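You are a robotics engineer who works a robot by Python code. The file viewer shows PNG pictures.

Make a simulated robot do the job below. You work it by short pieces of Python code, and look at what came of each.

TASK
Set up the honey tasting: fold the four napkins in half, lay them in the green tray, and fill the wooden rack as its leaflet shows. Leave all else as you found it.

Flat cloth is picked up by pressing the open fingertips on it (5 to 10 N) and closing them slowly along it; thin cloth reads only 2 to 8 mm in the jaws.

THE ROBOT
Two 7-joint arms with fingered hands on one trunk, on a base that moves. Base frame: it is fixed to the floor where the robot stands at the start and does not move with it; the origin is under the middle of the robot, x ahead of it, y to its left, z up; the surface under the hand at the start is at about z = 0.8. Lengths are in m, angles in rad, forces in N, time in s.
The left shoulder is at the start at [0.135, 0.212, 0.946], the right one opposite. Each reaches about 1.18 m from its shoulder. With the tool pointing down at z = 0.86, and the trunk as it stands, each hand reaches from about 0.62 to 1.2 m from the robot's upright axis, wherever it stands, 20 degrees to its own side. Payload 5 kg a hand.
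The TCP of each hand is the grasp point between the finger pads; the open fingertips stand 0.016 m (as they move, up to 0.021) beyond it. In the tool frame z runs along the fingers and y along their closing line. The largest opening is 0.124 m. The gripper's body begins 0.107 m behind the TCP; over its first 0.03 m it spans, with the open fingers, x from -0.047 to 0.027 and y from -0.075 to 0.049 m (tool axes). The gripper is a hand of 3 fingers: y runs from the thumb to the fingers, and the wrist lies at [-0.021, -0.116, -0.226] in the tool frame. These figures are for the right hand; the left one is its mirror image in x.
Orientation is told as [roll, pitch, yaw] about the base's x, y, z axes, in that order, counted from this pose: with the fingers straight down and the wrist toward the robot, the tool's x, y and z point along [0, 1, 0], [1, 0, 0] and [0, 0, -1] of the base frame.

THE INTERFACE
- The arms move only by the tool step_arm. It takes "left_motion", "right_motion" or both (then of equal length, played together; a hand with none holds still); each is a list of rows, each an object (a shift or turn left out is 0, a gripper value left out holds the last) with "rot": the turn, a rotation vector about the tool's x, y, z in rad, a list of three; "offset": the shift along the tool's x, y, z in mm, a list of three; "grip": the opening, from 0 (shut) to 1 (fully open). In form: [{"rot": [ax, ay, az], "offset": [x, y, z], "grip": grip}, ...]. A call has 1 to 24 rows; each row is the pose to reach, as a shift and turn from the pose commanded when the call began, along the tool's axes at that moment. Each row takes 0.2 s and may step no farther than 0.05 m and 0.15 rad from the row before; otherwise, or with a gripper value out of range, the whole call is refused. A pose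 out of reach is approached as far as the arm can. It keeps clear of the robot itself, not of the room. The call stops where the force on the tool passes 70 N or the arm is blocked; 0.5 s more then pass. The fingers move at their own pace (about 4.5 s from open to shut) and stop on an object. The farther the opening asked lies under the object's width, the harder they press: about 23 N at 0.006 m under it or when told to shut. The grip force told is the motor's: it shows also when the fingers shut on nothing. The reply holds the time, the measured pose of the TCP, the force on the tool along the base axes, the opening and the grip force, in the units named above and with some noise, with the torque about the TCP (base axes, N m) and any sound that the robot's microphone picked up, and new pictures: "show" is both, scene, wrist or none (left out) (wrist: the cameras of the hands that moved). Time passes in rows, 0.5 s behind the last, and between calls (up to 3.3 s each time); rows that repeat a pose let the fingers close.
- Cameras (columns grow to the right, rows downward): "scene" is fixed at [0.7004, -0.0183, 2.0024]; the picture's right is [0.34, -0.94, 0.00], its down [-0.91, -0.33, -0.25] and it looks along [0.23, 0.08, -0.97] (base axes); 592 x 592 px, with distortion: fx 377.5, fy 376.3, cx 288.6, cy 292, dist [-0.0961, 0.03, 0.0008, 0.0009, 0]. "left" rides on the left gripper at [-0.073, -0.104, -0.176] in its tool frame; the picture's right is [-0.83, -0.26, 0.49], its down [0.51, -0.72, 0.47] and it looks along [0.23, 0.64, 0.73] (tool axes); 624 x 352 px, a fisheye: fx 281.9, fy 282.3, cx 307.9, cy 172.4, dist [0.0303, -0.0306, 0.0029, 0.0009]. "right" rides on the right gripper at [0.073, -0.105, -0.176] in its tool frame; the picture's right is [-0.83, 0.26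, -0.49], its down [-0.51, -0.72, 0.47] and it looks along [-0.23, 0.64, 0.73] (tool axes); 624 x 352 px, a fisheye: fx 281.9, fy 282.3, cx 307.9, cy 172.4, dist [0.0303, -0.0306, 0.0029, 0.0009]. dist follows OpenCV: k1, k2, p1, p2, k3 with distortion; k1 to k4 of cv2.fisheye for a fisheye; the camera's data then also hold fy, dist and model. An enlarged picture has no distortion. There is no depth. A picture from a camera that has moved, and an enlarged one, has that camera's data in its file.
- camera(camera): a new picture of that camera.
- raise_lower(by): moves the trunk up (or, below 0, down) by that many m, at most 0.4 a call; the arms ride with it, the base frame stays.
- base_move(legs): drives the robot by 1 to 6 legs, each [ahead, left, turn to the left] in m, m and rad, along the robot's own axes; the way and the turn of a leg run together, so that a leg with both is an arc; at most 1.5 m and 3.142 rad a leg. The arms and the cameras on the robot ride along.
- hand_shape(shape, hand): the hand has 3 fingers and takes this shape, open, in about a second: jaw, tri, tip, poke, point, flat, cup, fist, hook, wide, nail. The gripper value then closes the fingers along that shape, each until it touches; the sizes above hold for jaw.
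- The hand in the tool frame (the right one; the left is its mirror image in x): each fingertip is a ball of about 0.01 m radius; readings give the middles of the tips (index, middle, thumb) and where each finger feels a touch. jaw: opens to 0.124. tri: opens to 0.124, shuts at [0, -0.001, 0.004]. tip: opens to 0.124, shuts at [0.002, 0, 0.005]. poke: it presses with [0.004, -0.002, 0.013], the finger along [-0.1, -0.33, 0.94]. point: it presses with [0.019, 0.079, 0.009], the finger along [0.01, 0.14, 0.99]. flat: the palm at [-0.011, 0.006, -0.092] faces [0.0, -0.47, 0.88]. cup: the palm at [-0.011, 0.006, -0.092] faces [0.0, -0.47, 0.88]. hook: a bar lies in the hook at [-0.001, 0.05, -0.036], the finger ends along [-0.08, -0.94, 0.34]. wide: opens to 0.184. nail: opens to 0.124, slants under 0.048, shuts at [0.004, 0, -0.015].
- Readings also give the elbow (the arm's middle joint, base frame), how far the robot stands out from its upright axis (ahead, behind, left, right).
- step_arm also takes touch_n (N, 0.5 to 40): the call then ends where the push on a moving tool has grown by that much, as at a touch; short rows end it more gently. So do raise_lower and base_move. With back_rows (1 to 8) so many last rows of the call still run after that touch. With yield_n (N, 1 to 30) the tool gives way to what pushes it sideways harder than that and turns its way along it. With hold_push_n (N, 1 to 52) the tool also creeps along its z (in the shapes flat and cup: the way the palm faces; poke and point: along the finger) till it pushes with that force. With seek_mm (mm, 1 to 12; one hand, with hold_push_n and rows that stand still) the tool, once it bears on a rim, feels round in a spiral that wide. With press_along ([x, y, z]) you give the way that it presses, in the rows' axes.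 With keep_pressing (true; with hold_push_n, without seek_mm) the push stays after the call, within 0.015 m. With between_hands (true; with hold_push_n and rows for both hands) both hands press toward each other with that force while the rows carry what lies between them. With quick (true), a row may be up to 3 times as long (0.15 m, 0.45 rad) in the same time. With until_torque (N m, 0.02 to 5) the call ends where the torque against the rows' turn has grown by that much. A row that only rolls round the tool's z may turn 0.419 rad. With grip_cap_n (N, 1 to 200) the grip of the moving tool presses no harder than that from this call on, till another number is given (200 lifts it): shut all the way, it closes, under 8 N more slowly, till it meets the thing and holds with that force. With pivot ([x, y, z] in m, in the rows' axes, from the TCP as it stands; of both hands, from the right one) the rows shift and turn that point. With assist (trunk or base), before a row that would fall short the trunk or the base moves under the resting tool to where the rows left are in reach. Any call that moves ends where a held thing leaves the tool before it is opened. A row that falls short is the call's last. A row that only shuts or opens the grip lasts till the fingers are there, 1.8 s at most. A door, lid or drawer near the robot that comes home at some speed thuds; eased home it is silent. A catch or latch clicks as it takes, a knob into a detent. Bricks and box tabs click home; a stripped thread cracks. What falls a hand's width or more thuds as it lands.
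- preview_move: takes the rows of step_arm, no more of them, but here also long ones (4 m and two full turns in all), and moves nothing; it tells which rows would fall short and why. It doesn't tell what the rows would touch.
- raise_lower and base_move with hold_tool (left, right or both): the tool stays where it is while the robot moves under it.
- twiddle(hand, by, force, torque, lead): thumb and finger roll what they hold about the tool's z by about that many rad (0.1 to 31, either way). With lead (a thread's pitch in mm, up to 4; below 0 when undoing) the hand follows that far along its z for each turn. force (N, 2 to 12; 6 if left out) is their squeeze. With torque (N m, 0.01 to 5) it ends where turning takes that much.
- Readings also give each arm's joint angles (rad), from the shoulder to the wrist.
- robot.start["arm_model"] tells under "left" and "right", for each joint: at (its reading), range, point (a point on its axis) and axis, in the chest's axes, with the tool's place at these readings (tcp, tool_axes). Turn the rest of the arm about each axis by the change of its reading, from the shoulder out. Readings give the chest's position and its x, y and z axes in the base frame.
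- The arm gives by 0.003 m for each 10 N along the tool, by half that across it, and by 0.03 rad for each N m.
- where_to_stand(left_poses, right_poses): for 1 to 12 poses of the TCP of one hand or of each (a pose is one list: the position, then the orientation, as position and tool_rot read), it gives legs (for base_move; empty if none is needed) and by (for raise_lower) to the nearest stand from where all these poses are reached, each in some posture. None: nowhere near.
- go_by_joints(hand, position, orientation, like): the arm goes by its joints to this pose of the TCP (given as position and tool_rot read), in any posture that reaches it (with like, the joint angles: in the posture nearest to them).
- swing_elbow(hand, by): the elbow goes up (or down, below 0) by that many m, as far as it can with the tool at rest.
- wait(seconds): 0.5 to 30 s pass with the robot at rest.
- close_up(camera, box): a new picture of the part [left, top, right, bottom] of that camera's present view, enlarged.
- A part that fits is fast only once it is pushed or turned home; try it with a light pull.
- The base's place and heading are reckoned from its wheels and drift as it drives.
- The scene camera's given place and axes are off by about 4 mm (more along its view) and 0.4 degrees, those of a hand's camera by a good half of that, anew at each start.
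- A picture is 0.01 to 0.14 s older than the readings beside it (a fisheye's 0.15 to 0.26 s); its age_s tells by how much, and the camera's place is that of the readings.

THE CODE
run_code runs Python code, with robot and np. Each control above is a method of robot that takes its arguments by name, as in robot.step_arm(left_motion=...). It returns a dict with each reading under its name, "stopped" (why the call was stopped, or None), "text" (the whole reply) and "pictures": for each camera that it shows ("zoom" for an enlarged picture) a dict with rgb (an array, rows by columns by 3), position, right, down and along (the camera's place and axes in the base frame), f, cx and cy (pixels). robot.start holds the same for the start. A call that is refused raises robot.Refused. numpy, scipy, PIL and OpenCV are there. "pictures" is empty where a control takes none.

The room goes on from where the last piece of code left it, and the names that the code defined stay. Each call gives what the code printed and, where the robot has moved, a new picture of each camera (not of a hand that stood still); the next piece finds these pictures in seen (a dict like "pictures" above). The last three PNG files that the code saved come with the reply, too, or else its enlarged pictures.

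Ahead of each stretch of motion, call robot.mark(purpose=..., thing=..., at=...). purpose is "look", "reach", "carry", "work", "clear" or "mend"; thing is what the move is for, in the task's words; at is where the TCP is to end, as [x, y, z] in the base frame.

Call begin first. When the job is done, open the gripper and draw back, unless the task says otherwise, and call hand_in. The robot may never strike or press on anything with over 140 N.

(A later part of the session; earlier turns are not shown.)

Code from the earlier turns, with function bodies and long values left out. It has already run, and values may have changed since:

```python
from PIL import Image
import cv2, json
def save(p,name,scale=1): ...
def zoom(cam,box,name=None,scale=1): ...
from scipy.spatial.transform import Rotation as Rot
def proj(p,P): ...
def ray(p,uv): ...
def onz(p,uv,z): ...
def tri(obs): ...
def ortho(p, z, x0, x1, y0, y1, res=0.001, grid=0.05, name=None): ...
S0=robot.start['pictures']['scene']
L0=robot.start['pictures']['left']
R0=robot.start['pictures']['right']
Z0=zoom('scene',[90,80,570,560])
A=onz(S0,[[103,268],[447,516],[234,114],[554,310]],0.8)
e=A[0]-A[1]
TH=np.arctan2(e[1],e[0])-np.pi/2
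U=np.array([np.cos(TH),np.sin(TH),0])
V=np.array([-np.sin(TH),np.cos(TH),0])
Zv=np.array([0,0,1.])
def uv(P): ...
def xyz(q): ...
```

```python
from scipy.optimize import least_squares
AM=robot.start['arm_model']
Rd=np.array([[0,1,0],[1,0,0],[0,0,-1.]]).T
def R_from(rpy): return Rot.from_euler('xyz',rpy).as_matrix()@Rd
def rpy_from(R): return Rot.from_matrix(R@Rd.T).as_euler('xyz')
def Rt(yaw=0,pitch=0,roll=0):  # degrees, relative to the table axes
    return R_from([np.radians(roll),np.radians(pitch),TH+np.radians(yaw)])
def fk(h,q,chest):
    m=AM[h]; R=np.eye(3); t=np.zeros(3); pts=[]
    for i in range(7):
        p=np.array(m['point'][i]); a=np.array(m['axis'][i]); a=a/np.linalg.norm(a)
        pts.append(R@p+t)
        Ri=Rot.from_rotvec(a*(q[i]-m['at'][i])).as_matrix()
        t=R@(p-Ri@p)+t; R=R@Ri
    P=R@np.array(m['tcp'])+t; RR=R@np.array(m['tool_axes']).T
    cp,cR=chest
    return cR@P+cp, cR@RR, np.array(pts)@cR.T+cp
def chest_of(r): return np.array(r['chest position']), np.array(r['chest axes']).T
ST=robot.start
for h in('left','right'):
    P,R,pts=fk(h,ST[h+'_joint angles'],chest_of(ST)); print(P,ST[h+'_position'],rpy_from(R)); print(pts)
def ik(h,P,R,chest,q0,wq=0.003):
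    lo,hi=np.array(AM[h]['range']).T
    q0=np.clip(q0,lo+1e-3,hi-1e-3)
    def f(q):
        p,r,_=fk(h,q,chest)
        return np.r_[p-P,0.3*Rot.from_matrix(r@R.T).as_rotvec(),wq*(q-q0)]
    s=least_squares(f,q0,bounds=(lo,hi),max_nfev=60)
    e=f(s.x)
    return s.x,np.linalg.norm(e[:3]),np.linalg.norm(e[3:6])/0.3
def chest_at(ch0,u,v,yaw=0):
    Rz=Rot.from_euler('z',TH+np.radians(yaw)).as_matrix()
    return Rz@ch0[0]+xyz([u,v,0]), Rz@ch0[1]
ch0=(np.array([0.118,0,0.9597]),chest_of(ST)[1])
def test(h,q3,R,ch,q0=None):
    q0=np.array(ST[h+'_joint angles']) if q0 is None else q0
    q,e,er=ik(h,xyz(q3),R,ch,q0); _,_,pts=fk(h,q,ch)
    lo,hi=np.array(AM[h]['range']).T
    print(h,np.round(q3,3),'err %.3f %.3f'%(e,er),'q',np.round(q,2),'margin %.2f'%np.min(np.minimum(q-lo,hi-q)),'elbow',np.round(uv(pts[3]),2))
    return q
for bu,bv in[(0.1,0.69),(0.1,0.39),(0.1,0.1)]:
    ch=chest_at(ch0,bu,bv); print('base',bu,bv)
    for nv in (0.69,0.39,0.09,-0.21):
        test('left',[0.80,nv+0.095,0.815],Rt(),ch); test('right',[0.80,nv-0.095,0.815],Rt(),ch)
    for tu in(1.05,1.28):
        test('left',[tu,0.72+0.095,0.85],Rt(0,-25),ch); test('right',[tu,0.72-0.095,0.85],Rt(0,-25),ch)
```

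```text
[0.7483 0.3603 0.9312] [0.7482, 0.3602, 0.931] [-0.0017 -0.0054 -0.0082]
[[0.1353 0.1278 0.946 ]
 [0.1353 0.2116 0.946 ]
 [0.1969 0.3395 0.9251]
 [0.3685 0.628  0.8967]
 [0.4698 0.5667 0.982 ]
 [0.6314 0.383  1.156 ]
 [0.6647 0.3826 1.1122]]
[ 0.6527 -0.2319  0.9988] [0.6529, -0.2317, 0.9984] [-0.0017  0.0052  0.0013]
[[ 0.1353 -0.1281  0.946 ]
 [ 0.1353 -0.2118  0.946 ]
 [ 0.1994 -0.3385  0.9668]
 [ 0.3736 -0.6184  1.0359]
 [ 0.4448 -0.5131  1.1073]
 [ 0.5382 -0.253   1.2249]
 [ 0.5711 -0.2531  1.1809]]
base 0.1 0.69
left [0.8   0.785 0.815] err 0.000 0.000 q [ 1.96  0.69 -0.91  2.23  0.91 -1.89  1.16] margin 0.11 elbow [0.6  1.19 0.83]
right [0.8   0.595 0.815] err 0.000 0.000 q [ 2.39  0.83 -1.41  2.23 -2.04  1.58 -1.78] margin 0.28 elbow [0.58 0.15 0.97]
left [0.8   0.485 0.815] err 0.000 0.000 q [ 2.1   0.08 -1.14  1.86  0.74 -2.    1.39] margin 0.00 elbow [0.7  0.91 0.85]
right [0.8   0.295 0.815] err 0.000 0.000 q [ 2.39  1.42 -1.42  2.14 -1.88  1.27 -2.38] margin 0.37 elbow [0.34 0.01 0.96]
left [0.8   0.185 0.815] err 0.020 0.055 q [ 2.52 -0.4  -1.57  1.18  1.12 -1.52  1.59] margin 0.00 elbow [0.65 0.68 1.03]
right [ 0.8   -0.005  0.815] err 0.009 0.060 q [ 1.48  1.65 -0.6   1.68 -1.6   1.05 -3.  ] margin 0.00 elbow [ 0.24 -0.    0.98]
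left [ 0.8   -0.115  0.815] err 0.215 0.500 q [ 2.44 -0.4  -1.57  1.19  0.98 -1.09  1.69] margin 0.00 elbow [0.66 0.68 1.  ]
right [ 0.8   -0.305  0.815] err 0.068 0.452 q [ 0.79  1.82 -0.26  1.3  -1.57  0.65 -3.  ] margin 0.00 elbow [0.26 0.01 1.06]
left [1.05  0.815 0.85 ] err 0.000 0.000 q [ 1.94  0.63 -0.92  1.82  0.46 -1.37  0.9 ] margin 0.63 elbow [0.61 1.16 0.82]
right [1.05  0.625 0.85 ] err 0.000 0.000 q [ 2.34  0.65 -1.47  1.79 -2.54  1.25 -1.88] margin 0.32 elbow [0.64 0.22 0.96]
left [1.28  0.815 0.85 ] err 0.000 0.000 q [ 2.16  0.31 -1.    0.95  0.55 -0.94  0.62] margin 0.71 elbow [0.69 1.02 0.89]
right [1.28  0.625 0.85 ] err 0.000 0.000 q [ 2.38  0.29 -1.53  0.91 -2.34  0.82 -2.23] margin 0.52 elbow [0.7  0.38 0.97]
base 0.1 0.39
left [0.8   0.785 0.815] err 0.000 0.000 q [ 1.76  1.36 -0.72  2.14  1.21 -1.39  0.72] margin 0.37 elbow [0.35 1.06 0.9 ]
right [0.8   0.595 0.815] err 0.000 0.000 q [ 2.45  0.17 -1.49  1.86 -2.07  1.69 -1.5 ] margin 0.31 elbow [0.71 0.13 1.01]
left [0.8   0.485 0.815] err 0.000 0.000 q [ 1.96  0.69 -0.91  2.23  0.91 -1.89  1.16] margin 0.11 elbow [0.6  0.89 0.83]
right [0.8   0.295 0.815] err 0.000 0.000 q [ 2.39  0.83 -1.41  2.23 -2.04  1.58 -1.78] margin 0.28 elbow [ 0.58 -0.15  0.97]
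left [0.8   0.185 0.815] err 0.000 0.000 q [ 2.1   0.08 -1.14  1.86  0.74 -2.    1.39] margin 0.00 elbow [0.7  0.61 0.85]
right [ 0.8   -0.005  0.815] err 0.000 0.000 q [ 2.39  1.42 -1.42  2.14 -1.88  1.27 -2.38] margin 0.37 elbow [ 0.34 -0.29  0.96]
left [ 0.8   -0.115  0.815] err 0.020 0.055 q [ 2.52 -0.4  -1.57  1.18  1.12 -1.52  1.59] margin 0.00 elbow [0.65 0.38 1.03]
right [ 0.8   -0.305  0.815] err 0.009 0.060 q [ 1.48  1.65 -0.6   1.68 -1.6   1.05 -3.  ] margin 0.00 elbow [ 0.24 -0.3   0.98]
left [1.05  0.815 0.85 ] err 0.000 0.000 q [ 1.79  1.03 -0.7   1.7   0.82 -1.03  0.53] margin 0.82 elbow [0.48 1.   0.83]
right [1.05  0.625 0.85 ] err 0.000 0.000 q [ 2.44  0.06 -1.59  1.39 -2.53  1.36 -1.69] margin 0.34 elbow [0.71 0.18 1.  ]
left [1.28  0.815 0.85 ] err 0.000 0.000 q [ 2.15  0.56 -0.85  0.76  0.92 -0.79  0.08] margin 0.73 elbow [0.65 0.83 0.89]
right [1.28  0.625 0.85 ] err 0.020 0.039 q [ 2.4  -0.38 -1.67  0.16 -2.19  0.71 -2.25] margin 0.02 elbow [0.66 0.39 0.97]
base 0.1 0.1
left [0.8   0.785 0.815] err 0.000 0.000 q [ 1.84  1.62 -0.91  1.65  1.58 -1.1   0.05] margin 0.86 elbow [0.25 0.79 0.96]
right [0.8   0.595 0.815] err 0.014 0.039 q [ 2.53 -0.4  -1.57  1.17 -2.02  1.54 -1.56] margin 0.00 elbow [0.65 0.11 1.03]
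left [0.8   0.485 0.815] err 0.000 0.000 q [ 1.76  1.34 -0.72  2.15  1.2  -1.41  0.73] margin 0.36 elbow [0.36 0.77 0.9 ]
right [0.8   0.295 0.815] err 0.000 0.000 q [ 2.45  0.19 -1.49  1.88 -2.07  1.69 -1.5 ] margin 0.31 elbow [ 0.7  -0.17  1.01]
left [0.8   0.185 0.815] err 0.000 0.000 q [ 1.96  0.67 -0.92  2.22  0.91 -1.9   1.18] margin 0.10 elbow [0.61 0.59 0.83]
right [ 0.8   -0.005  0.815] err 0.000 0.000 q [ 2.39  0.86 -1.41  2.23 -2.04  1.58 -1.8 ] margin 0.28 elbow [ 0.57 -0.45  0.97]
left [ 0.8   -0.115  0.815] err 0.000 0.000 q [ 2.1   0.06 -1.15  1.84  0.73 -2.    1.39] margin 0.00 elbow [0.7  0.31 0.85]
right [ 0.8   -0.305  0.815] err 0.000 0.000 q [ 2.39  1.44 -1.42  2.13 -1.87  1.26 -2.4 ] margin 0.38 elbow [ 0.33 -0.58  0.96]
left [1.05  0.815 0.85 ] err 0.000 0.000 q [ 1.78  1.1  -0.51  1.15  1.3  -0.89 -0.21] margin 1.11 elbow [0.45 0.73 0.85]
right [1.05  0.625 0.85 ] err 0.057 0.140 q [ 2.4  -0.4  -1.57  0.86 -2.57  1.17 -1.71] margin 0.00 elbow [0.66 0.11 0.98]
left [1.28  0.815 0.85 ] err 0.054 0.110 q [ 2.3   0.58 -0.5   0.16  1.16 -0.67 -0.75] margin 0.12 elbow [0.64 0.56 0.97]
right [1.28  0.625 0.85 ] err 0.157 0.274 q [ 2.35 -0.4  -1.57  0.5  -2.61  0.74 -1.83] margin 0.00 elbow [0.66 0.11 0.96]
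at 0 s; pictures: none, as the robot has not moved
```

```python
def orthoT(p,z,u0,u1,v0,v1,res=0.001,grid=0.05,name=None,marks=()):
    us=u1-np.arange(int(round((u1-u0)/res)))*res; vs=v1-np.arange(int(round((v1-v0)/res)))*res
    Ug,Vg=np.meshgrid(us,vs,indexing='ij')
    P=xyz(np.stack([Ug.ravel(),Vg.ravel(),np.full(Ug.size,z)],-1))
    w=proj(p,P).reshape(len(us),len(vs),2).astype(np.float32)
    raw=cv2.remap(np.ascontiguousarray(p['rgb']),w[...,0],w[...,1],cv2.INTER_CUBIC)
    im=raw.copy()
    if grid:
        ov=im.copy()
        for x in np.arange(np.ceil(u0/grid)*grid,u1,grid):
            r=int(round((u1-x)/res)); cv2.line(ov,(0,r),(len(vs),r),(0,255,255),1)
        for y in np.arange(np.ceil(v0/grid)*grid,v1,grid):
            c=int(round((v1-y)/res)); cv2.line(ov,(c,0),(c,len(us)),(0,255,255),1)
        im=cv2.addWeighted(im,0.72,ov,0.28,0)
        for x in np.arange(np.ceil(u0/grid)*grid,u1,grid):
            cv2.putText(im,'%.2f'%x,(2,int(round((u1-x)/res))-2),0,0.4,(255,0,255),1)
        for y in np.arange(np.ceil(v0/grid)*grid,v1,grid):
            cv2.putText(im,'%.2f'%y,(int(round((v1-y)/res))+2,12),0,0.4,(255,0,255),1)
    for m in marks:
        c=(int(round((v1-m[1])/res)),int(round((u1-m[0])/res)))
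        cv2.drawMarker(im,c,(255,0,0),cv2.MARKER_CROSS,10,1)
        if len(m)>2 and m[2]: cv2.circle(im,c,int(round(m[2]/res)),(255,0,0),1)
    if name: Image.fromarray(im).save(name)
    return raw if name else im
def szoom(u0,u1,v0,v1,z=0.8,cam='scene',ref=None):
    w=proj(S0 if ref is None else ref,xyz([[u0,v0,z],[u0,v1,z],[u1,v0,z],[u1,v1,z]]))
    a=w.min(0)-4; b=w.max(0)+4
    return zoom(cam,[int(max(a[0],0)),int(max(a[1],0)),int(min(b[0],591)),int(min(b[1],591))])
def sview(u0,u1,v0,v1,z=0.8,res=0.0005,grid=0.05,name='a.png',marks=()):
    p=szoom(u0,u1,v0,v1,z); orthoT(p,z,u0,u1,v0,v1,res,grid,name,marks); return p
pA=sview(0.62,0.98,-0.42,0.25,name='a.png')
pB=sview(0.62,0.98,0.24,0.93,name='b.png')
pC=sview(0.95,1.42,0.1,0.95,res=0.0007,name='c.png')
for zz in (0.7,0.8,0.9,1.0): print(uv(onz(S0,[[515,555],[591,375]],zz)))
```

```text
[[ 0.6544 -0.7323  0.7   ]
 [ 1.3181 -0.698   0.7   ]]
[[ 0.6564 -0.6633  0.8   ]
 [ 1.2691 -0.6316  0.8   ]]
[[ 0.6584 -0.5943  0.9   ]
 [ 1.2202 -0.5652  0.9   ]]
[[ 0.6604 -0.5253  1.    ]
 [ 1.1712 -0.4989  1.    ]]
at 0 s; pictures: a.png, b.png, c.png
```

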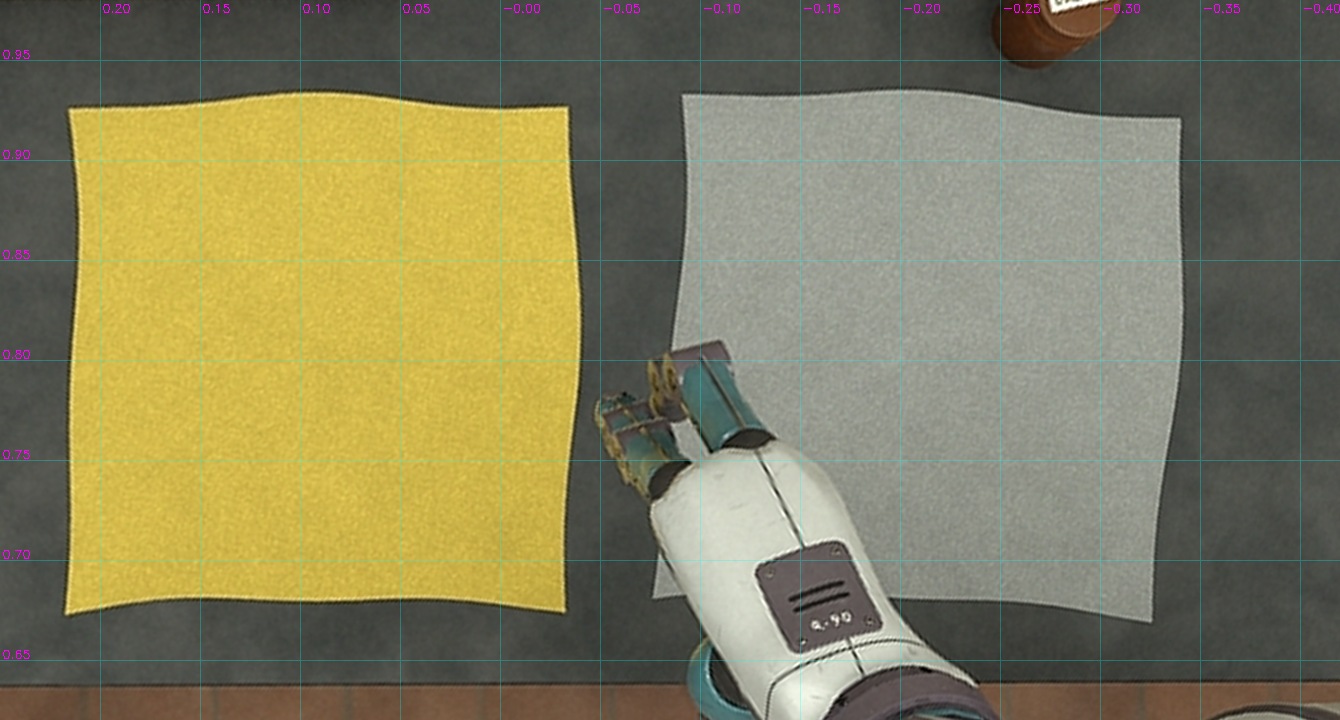

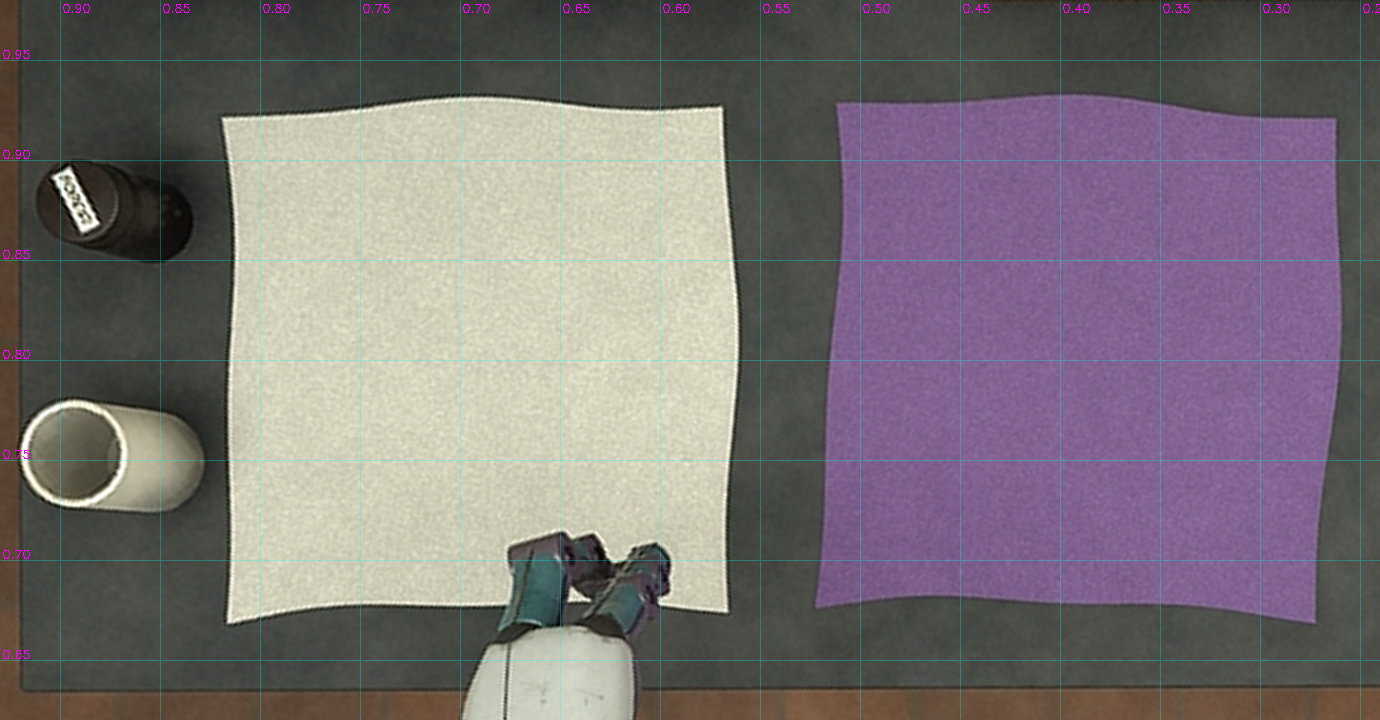

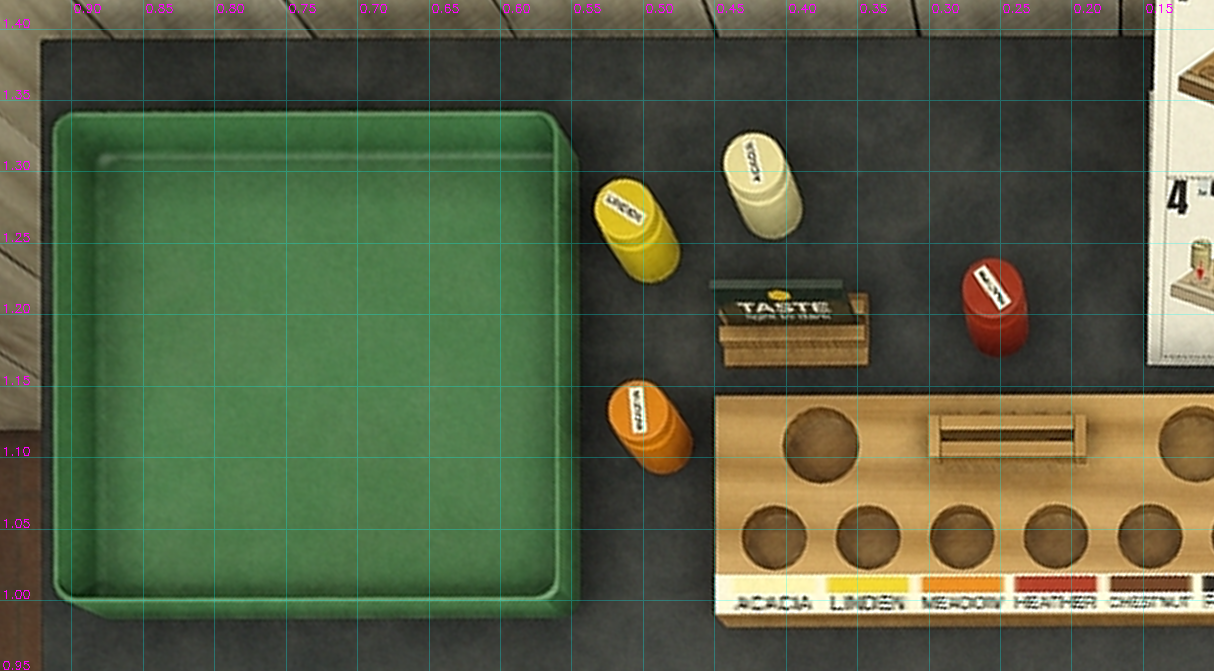

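```python
NAP={'grey':[(0.933,-0.091),(0.921,-0.340),(0.669,-0.326),(0.681,-0.076)],
     'yellow':[(0.926,0.2155),(0.927,-0.034),(0.674,-0.033),(0.673,0.2175)],
     'purple':[(0.929,0.512),(0.921,0.262),(0.668,0.272),(0.676,0.522)],
     'white':[(0.921,0.819),(0.927,0.569),(0.674,0.566),(0.668,0.817)]}
LAST=dict(ST)
def upd(r):
    LAST.update({k:v for k,v in r.items() if k!='pictures'}); return r
def rep(r,hs=('left','right')):
    print('t',r['time'],'stopped',r['stopped'])
    for h in hs:
        if h+'_position' not in r: continue
        rp=np.degrees(r[h+'_tool_rot']); rp[2]-=np.degrees(TH)
        print(h,'uvz',np.round(uv(r[h+'_position']),4),'rpy',np.round(rp,1),'F',r[h+'_wrist_force'],'open',r[h+'_opening'],'gf',r[h+'_gripper_force'],'elbow',np.round(uv(r[h+'_elbow']),2),'q',np.round(r[h+'_joint angles'],2))
    ex=[k for k in r if k not in ST and k!='pictures']
    if ex: print({k:r[k] for k in ex})
robot.mark(purpose='reach',thing='grey napkin',at=list(xyz([0.80,-0.21,0.83])))
r=upd(robot.raise_lower(by=0.2,hold_tool='both')); print(r['text']); rep(r)
```

```text
time: 3.4
left_position: [0.748, 0.3601, 0.9296]
left_tool_rot: [-0.004, -0.004, -0.007]
left_wrist_force: [0.1, 0.2, -0.4]
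left_wrist_torque: [-0.04, -0.02, -0.01]
left_opening: 0.1238
left_gripper_force: 0.2
left_shape: jaw
left_fingertips: [[-0.0089, 0.0708, 0.0038], [0.0166, 0.0722, 0.0051], [0.0007, -0.0718, 0.0022]]
left_joint angles: [1.557, 1.147, -0.838, 1.967, 1.011, -1.326, 0.705]
left_elbow: [0.2849, 0.637, 1.047]
right_position: [0.6527, -0.2315, 0.9973]
right_tool_rot: [-0.002, 0.007, 0.002]
right_wrist_force: [-0.5, -0.2, 0.2]
right_wrist_torque: [0.03, -0.06, 0.01]
right_opening: 0.1238
right_gripper_force: 0.0
right_shape: jaw
right_fingertips: [[0.0095, 0.0712, 0.0045], [-0.0165, 0.0715, 0.0052], [0.0, -0.0727, 0.0012]]
right_joint angles: [2.236, 1.145, -1.489, 2.258, -2.014, 1.395, -2.0]
right_elbow: [0.316, -0.633, 1.1739]
trunk travel left (down, up): [-0.343, 0.22]
robot x, y, heading: [0.0026, 0.0012, 0.003]
stands out: [0.84, 0.29, 0.73, 0.71]
chest position: [0.0704, 0.0, 1.1608]
chest axes: [[0.8393, 0.0, -0.5437], [0.0, 1.0, 0.0], [0.5437, 0.0, 0.8393]]
t 3.4 stopped None
left uvz [0.627  0.5441 0.9296] rpy [-0.2 -0.2 14.8] F [0.1, 0.2, -0.4] open 0.1238 gf 0.2 elbow [0.11 0.69 1.05] q [ 1.56  1.15 -0.84  1.97  1.01 -1.33  0.7 ]
right uvz [ 0.6906 -0.0517  0.9973] rpy [-0.1  0.4 15.4] F [-0.5, -0.2, 0.2] open 0.1238 gf 0.0 elbow [ 0.47 -0.53  1.17] q [ 2.24  1.14 -1.49  2.26 -2.01  1.4  -2.  ]
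at 3 s; pictures: scene
```

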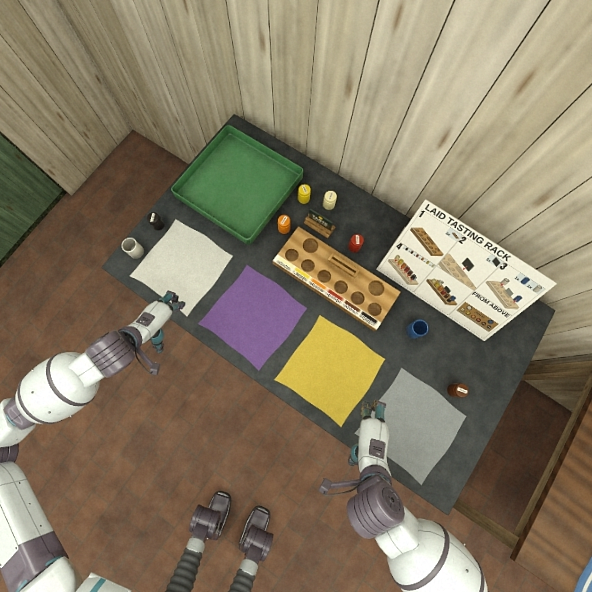

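```python
ch0=(np.array([0.068,0,1.1608]),chest_of(LAST)[1])
QL=np.array(LAST['left_joint angles']); QR=np.array(LAST['right_joint angles'])
for bu,bv,nvs in[(0.18,-0.05,[-0.21]),(0.22,-0.05,[-0.21]),(0.22,0.25,[0.09]),(0.22,0.55,[0.39,0.69]),(0.26,0.55,[0.39,0.69])]:
    ch=chest_at(ch0,bu,bv); print('base',bu,bv)
    for nv in nvs:
        test('left',[0.80,nv+0.095,0.815],Rt(),ch,QL); test('right',[0.80,nv-0.095,0.815],Rt(),ch,QR)
    if bv>0.5:
      for tu,tz,pi in((1.05,0.83,-25),(1.29,0.95,0),(1.29,0.95,-15)):
        test('left',[tu,0.72+0.095,tz],Rt(0,pi),ch,QL); test('right',[tu,0.72-0.095,tz],Rt(0,pi),ch,QR)
print(robot.where_to_stand(left_poses=[list(xyz([0.80,-0.115,0.815]))+[0,0,TH]],right_poses=[list(xyz([0.80,-0.305,0.815]))+[0,0,TH]])['text'])
```

```text
base 0.18 -0.05
left [ 0.8   -0.115  0.815] err 0.000 0.000 q [ 1.52  0.41 -1.19  2.15  0.45 -1.84  1.32] margin 0.16 elbow [0.64 0.32 0.9 ]
right [ 0.8   -0.305  0.815] err 0.000 0.000 q [ 1.97  1.23 -1.66  2.31 -2.41  1.18 -1.87] margin 0.20 elbow [ 0.46 -0.7   1.11]
base 0.22 -0.05
left [ 0.8   -0.115  0.815] err 0.000 0.000 q [ 1.49  0.41 -1.21  2.23  0.42 -1.91  1.36] margin 0.10 elbow [0.67 0.32 0.88]
right [ 0.8   -0.305  0.815] err 0.000 0.000 q [ 1.96  1.28 -1.67  2.4  -2.45  1.2  -1.83] margin 0.11 elbow [ 0.47 -0.71  1.11]
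base 0.22 0.25
left [0.8   0.185 0.815] err 0.000 0.000 q [ 1.49  0.41 -1.21  2.23  0.42 -1.91  1.36] margin 0.10 elbow [0.67 0.62 0.88]
right [ 0.8   -0.005  0.815] err 0.000 0.000 q [ 1.96  1.28 -1.67  2.4  -2.45  1.2  -1.83] margin 0.11 elbow [ 0.47 -0.41  1.11]
base 0.22 0.55
left [0.8   0.485 0.815] err 0.000 0.000 q [ 1.49  0.41 -1.21  2.23  0.42 -1.91  1.36] margin 0.10 elbow [0.67 0.92 0.88]
right [0.8   0.295 0.815] err 0.000 0.000 q [ 1.96  1.28 -1.67  2.4  -2.45  1.2  -1.83] margin 0.11 elbow [ 0.47 -0.11  1.11]
left [0.8   0.785 0.815] err 0.000 0.000 q [ 1.3   1.16 -0.94  2.41  0.66 -1.4   1.14] margin 0.10 elbow [0.46 1.19 1.  ]
right [0.8   0.595 0.815] err 0.000 0.000 q [ 1.95  0.52 -1.65  2.26 -2.45  1.66 -1.41] margin 0.26 elbow [0.73 0.13 1.06]
left [1.05  0.815 0.83 ] err 0.000 0.000 q [ 1.29  0.94 -0.84  1.96  0.27 -1.01  1.01] margin 0.56 elbow [0.52 1.13 0.93]
right [1.05  0.625 0.83 ] err 0.000 0.000 q [ 2.01  0.41 -1.76  1.8  -2.86  1.35 -1.46] margin 0.00 elbow [0.75 0.18 1.08]
left [1.29  0.815 0.95 ] err 0.000 0.000 q [ 1.96  0.42 -0.99  0.82  0.91 -1.19  0.3 ] margin 0.78 elbow [0.75 0.93 1.09]
right [1.29  0.625 0.95 ] err 0.000 0.001 q [ 2.16 -0.06 -1.5   0.5  -2.    1.08 -2.5 ] margin 0.35 elbow [0.78 0.4  1.16]
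left [1.29  0.815 0.95 ] err 0.000 0.000 q [ 1.84  0.55 -0.98  1.12  0.74 -1.    0.5 ] margin 0.95 elbow [0.71 0.99 1.04]
right [1.29  0.625 0.95 ] err 0.000 0.000 q [ 2.15  0.12 -1.6   0.92 -2.3   0.97 -2.1 ] margin 0.53 elbow [0.78 0.31 1.15]
base 0.26 0.55
left [0.8   0.485 0.815] err 0.000 0.000 q [ 1.46  0.4  -1.23  2.31  0.39 -1.98  1.4 ] margin 0.02 elbow [0.7  0.92 0.87]
right [0.8   0.295 0.815] err 0.000 0.000 q [ 1.94  1.33 -1.69  2.49 -2.49  1.22 -1.79] margin 0.02 elbow [ 0.49 -0.12  1.12]
left [0.8   0.785 0.815] err 0.000 0.000 q [ 1.27  1.22 -0.95  2.5   0.63 -1.41  1.2 ] margin 0.01 elbow [0.48 1.2  1.02]
right [0.8   0.595 0.815] err 0.000 0.000 q [ 1.93  0.5  -1.66  2.34 -2.47  1.73 -1.35] margin 0.18 elbow [0.77 0.14 1.05]
left [1.05  0.815 0.83 ] err 0.000 0.000 q [ 1.24  0.99 -0.83  2.06  0.25 -1.04  1.06] margin 0.45 elbow [0.54 1.15 0.94]
right [1.05  0.625 0.83 ] err 0.000 0.000 q [ 2.04  0.42 -1.8   1.9  -2.86  1.42 -1.39] margin 0.00 elbow [0.79 0.18 1.09]
left [1.29  0.815 0.95 ] err 0.000 0.000 q [ 1.91  0.52 -0.99  1.05  0.89 -1.25  0.41] margin 0.75 elbow [0.77 0.97 1.07]
right [1.29  0.625 0.95 ] err 0.000 0.000 q [ 2.16  0.09 -1.53  0.83 -2.05  1.15 -2.31] margin 0.49 elbow [0.82 0.33 1.16]
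left [1.29  0.815 0.95 ] err 0.000 0.000 q [ 1.79  0.63 -0.96  1.29  0.71 -1.06  0.58] margin 0.95 elbow [0.73 1.02 1.03]
right [1.29  0.625 0.95 ] err 0.000 0.000 q [ 2.15  0.2  -1.6   1.11 -2.36  1.05 -2.  ] margin 0.50 elbow [0.82 0.28 1.15]
legs: [[0.0, 0.0, -0.262]]
by: 0.0
at 3 s; pictures: scene
```

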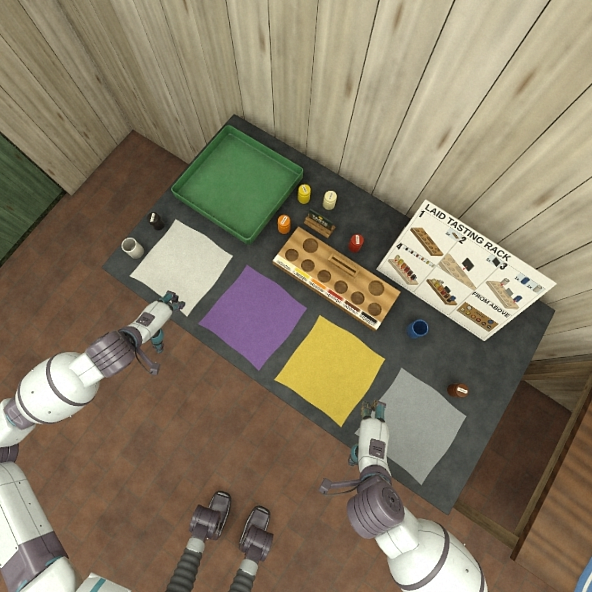

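```python
def pose(h): return np.array(LAST[h+'_position'],float), R_from(LAST[h+'_tool_rot'])
def drive(u,v,yaw=0,**kw):
    x,y,th=LAST['robot x, y, heading']; T=xyz([u,v,0]); dth=TH+np.radians(yaw)-th
    d=Rot.from_euler('z',-(th+dth/2)).apply([T[0]-x,T[1]-y,0])
    s=np.sinc(dth/2/np.pi)
    r=upd(robot.base_move(legs=[[float(d[0]/s),float(d[1]/s),float(dth)]],**kw))
    b=r['robot x, y, heading']; print('base',np.round(uv([b[0],b[1],0]),4),np.degrees(b[2]-TH)); return r
def rows_of(h,poses,grips=None):
    P0,R0_=pose(h); rows=[]
    for i,(P,R) in enumerate(poses):
        row={'offset':[float(a) for a in R0_.T@(P-P0)*1000],'rot':[float(a) for a in Rot.from_matrix(R0_.T@R).as_rotvec()]}
        if grips is not None and grips[i] is not None: row['grip']=float(np.clip(grips[i],0,1))
        rows.append(row)
    return rows
def dense(h,wps,rnd=0.03):
    # wps: list of (uvz, R); polyline with rounded corners, densely sampled
    P0,R0_=pose(h); Ps=[P0]+[xyz(w[0]) for w in wps]; Rs=[R0_]
    for w in wps: Rs.append(Rs[-1] if w[1] is None else w[1])
    X=[];Q=[]
    for i in range(len(wps)):
        rv=Rot.from_matrix(Rs[i].T@Rs[i+1]).as_rotvec()
        L=max(np.linalg.norm(Ps[i+1]-Ps[i]),np.linalg.norm(rv)/3,1e-4); n=max(int(L/0.001),2)
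        for t in np.arange(n)/n:
            X.append(Ps[i]+(Ps[i+1]-Ps[i])*t); Q.append(Rs[i]@Rot.from_rotvec(rv*t).as_matrix())
    X.append(Ps[-1]); Q.append(Rs[-1]); X=np.array(X); Y=X.copy(); k=int(rnd/0.001)
    for i in range(len(X)):
        m=min(k,i,len(X)-1-i)
        if m>0: Y[i]=X[i-m:i+m+1].mean(0)
    return Y,Q
def plan(wp,step=0.04,rnd=0.03,n=None,ease=True):
    D={h:dense(h,w,rnd) for h,w in wp.items()}
    if n is None:
        L=max(len(d[0]) for d in D.values())*0.001
        n=max(int(np.ceil(L/step*(1.2 if ease else 1))),1)
    if ease and n>=3:
        w=np.minimum(np.minimum(np.arange(n)+1,n-np.arange(n))/max(min(3,n/4),1),1.0)
    else: w=np.ones(n)
    s=np.cumsum(w)/w.sum()
    return {h:[(d[0][int(round(t*(len(d[0])-1)))],d[1][int(round(t*(len(d[0])-1)))]) for t in s] for h,d in D.items()}
def run(pl,grip=None,show='none',quiet=False,**kw):
    n=len(next(iter(pl.values()))); r=None
    k=int(np.ceil(n/24)); sz=int(np.ceil(n/k))
    for a in range(0,n,sz):
        args={}
        for h,ps in pl.items():
            g=grip.get(h) if isinstance(grip,dict) else grip
            gs=None if g is None else (list(g) if np.ndim(g) else [g]*n)[a:a+sz]
            args[h+'_motion']=rows_of(h,ps[a:a+sz],gs)
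        r=upd(robot.step_arm(show=show if a+sz>=n else 'none',**args,**kw))
        if r['stopped']: break
    if not quiet: rep(r,tuple(pl))
    return r
def prev(pl):
    args={}
    for h,ps in pl.items():
        idx=np.unique(np.linspace(0,len(ps)-1,min(len(ps),24)).round().astype(int))
        args[h+'_motion']=rows_of(h,[ps[i] for i in idx])
    r=robot.preview_move(**args); print(r['text']); return r
robot.mark(purpose='reach',thing='grey napkin',at=list(xyz([0.80,-0.21,0.83])))
r=drive(0.08,-0.08); rep(r)
pl=plan({'left':[([0.806,-0.113,0.87],Rt(-3))],'right':[([0.796,-0.308,0.87],Rt(-3))]})
print(len(pl['left'])); prev(pl);
```

```text
base [ 0.0829 -0.0834  0.    ] -0.5661776330004689
t 5.3 stopped None
left uvz [0.8321 0.2684 0.9308] rpy [-0.2 -0.2 -1.1] F [0.0, -0.6, 0.1] open 0.1238 gf 0.1 elbow [0.37 0.55 1.05] q [ 1.56  1.15 -0.84  1.97  1.01 -1.33  0.7 ]
right uvz [ 0.7302 -0.3222  0.9977] rpy [ 0.   0.4 -0.6] F [-0.2, -0.2, 0.4] open 0.1238 gf 0.1 elbow [ 0.39 -0.72  1.17] q [ 2.24  1.14 -1.49  2.26 -2.01  1.4  -2.  ]
12
every row is in reach
left fingertips at the last pose, as now bent (base frame): [[0.813, -0.351, 0.866], [0.821, -0.328, 0.865], [0.68, -0.298, 0.868]]
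right fingertips at the last pose, as now bent (base frame): [[0.757, -0.519, 0.866], [0.75, -0.544, 0.865], [0.619, -0.483, 0.868]]
at 5 s; pictures: scene, right, left
```

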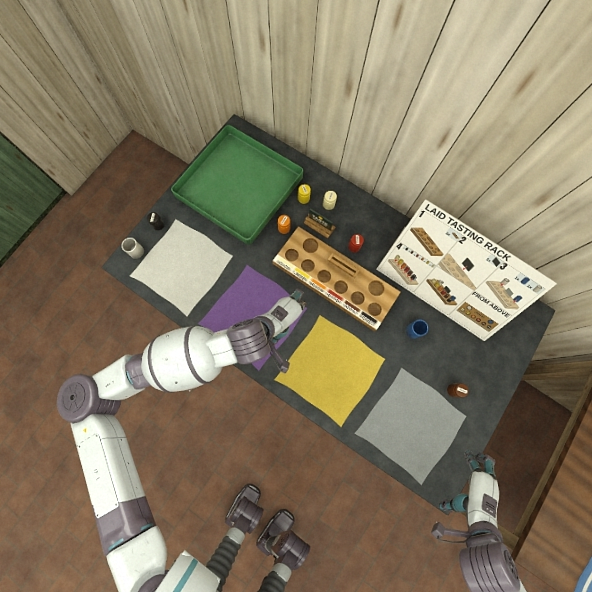

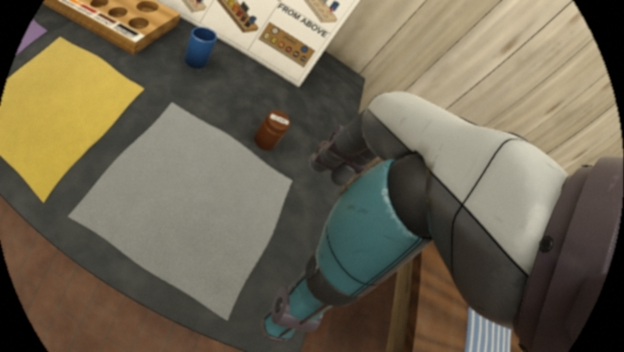

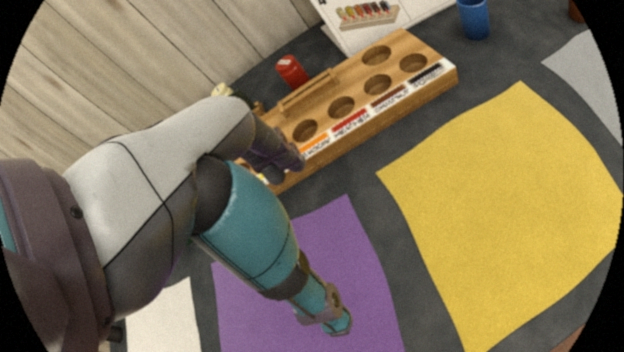

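```python
PICS={'L0':L0,'R0':R0,'L1':seen['left'],'R1':seen['right']}
allc=[c for n in NAP.values() for c in n]
orthoT(seen['right'],0.8,0.62,1.2,-0.42,0.3,0.0007,0.05,'a.png',allc)
orthoT(seen['left'],0.8,0.62,1.2,-0.2,0.55,0.0007,0.05,'b.png',allc);
```

```text
at 5 s; pictures: a.png, b.png
```

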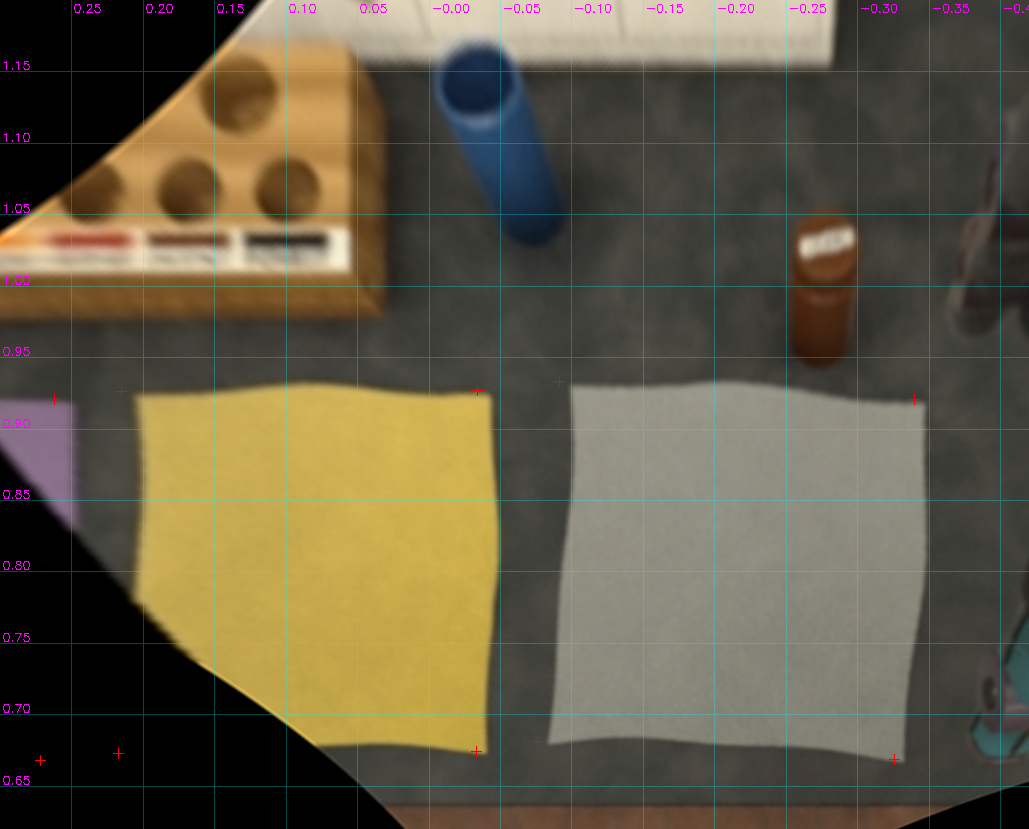

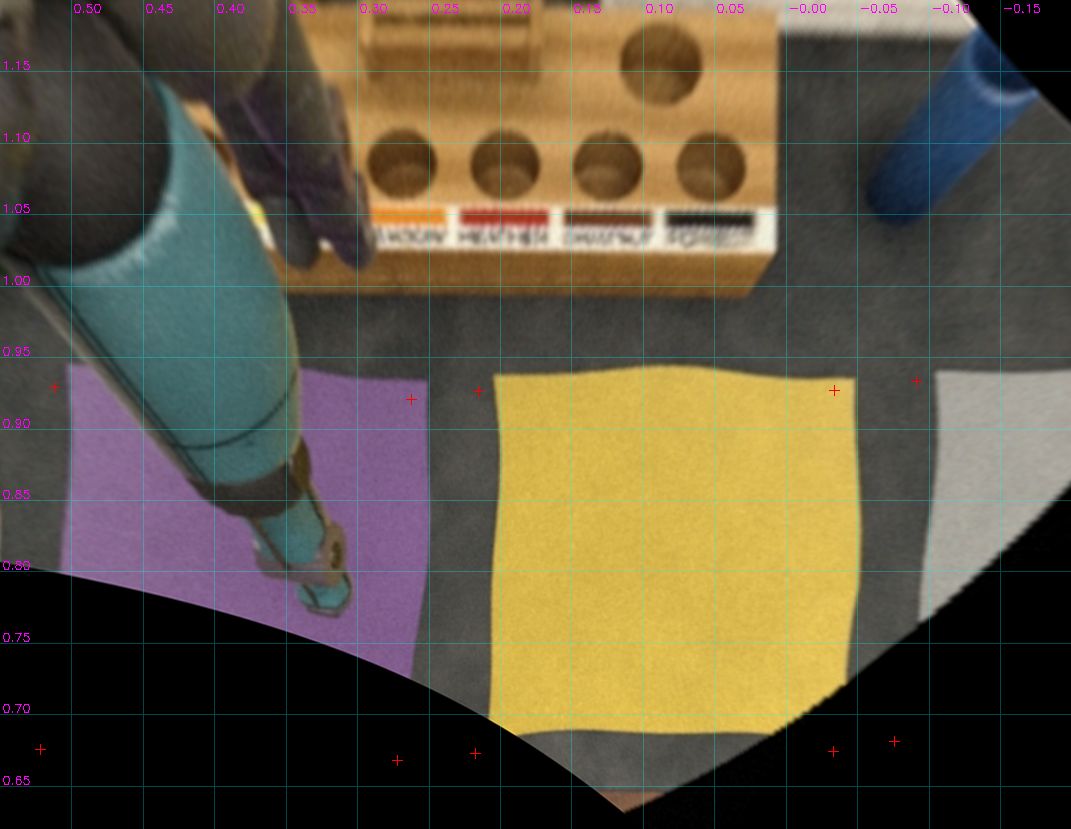

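```python
pl=plan({'left':[([0.812,-0.122,0.865],Rt(-3))],'right':[([0.795,-0.317,0.865],Rt(-3))]},n=14)
robot.mark(purpose='reach',thing='grey napkin',at=list(xyz([0.80,-0.22,0.815])))
r=run(pl,grip=0.5,show='wrist'); print(r['left_fingertips'],r['right_fingertips'])
```

```text
t 8.5 stopped None
left uvz [ 0.8119 -0.1218  0.8654] rpy [ 0.   0.  -2.7] F [0.0, 0.0, -0.2] open 0.0621 gf 0.0 elbow [0.57 0.3  0.95] q [ 1.64  0.45 -1.11  1.95  0.59 -1.69  1.14]
right uvz [ 0.7949 -0.3166  0.8651] rpy [-0.1  0.  -3. ] F [-0.1, -0.3, 0.1] open 0.0635 gf 0.2 elbow [ 0.43 -0.7   1.12] q [ 2.06  1.05 -1.6   2.11 -2.27  1.24 -1.91]
{"left joints allow a turn about the tool's z of": [4.014, -1.745], "right joints allow a turn about the tool's z of": [5.236, -0.698]}
[[-0.0081, 0.0394, 0.0055], [0.015, 0.0407, 0.0041], [0.0005, -0.0417, 0.0042]] [[0.0077, 0.0413, 0.0054], [-0.0151, 0.0417, 0.0046], [0.0002, -0.0421, 0.0044]]
at 9 s; pictures: scene, right, left
```

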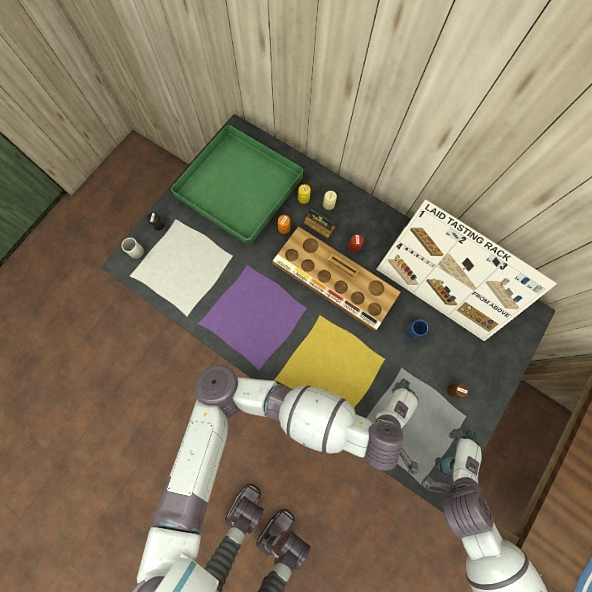

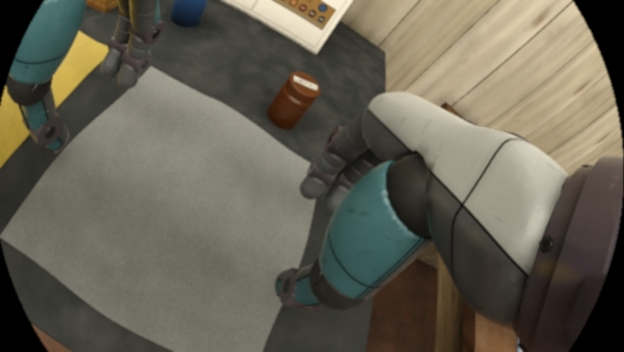

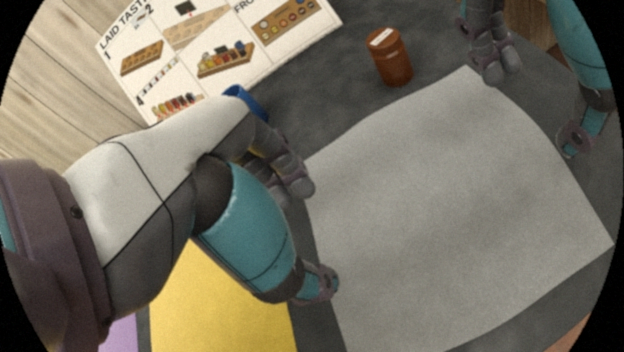

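```python
def tips(h):
    P,R=pose(h); return np.array(LAST[h+'_fingertips'])@R.T+P
def overlay(p,pts,name,scale=2,col=(255,0,0),rad=None):
    im=cv2.resize(p['rgb'],None,fx=scale,fy=scale,interpolation=cv2.INTER_CUBIC)
    for P in pts:
        w=(proj(p,P)[0]+0.5)*scale-0.5
        cv2.drawMarker(im,(int(w[0]),int(w[1])),col,cv2.MARKER_CROSS,8,1)
        if rad: cv2.circle(im,(int(w[0]),int(w[1])),int(rad/np.linalg.norm(P-p['position'])*p['f']*scale),col,1)
    if name: Image.fromarray(im).save(name)
    return im
PICS['L2']=seen['left'];PICS['R2']=seen['right']
tp=np.r_[tips('left'),tips('right')]
mk=[tuple(a[:2])+(0.01,) for a in uv(tp)]
a=orthoT(seen['left'],0.8,0.62,1.0,-0.42,-0.02,0.0006,0.05,None,mk+allc)
b=orthoT(seen['right'],0.8,0.62,1.0,-0.42,-0.02,0.0006,0.05,None,mk+allc)
Image.fromarray(np.hstack([a,b])).save('a.png')
Image.fromarray(np.vstack([overlay(seen['left'],tp,None,rad=0.01),overlay(seen['right'],tp,None,rad=0.01)])).save('b.png')
```

```text
at 9 s; pictures: a.png, b.png
```

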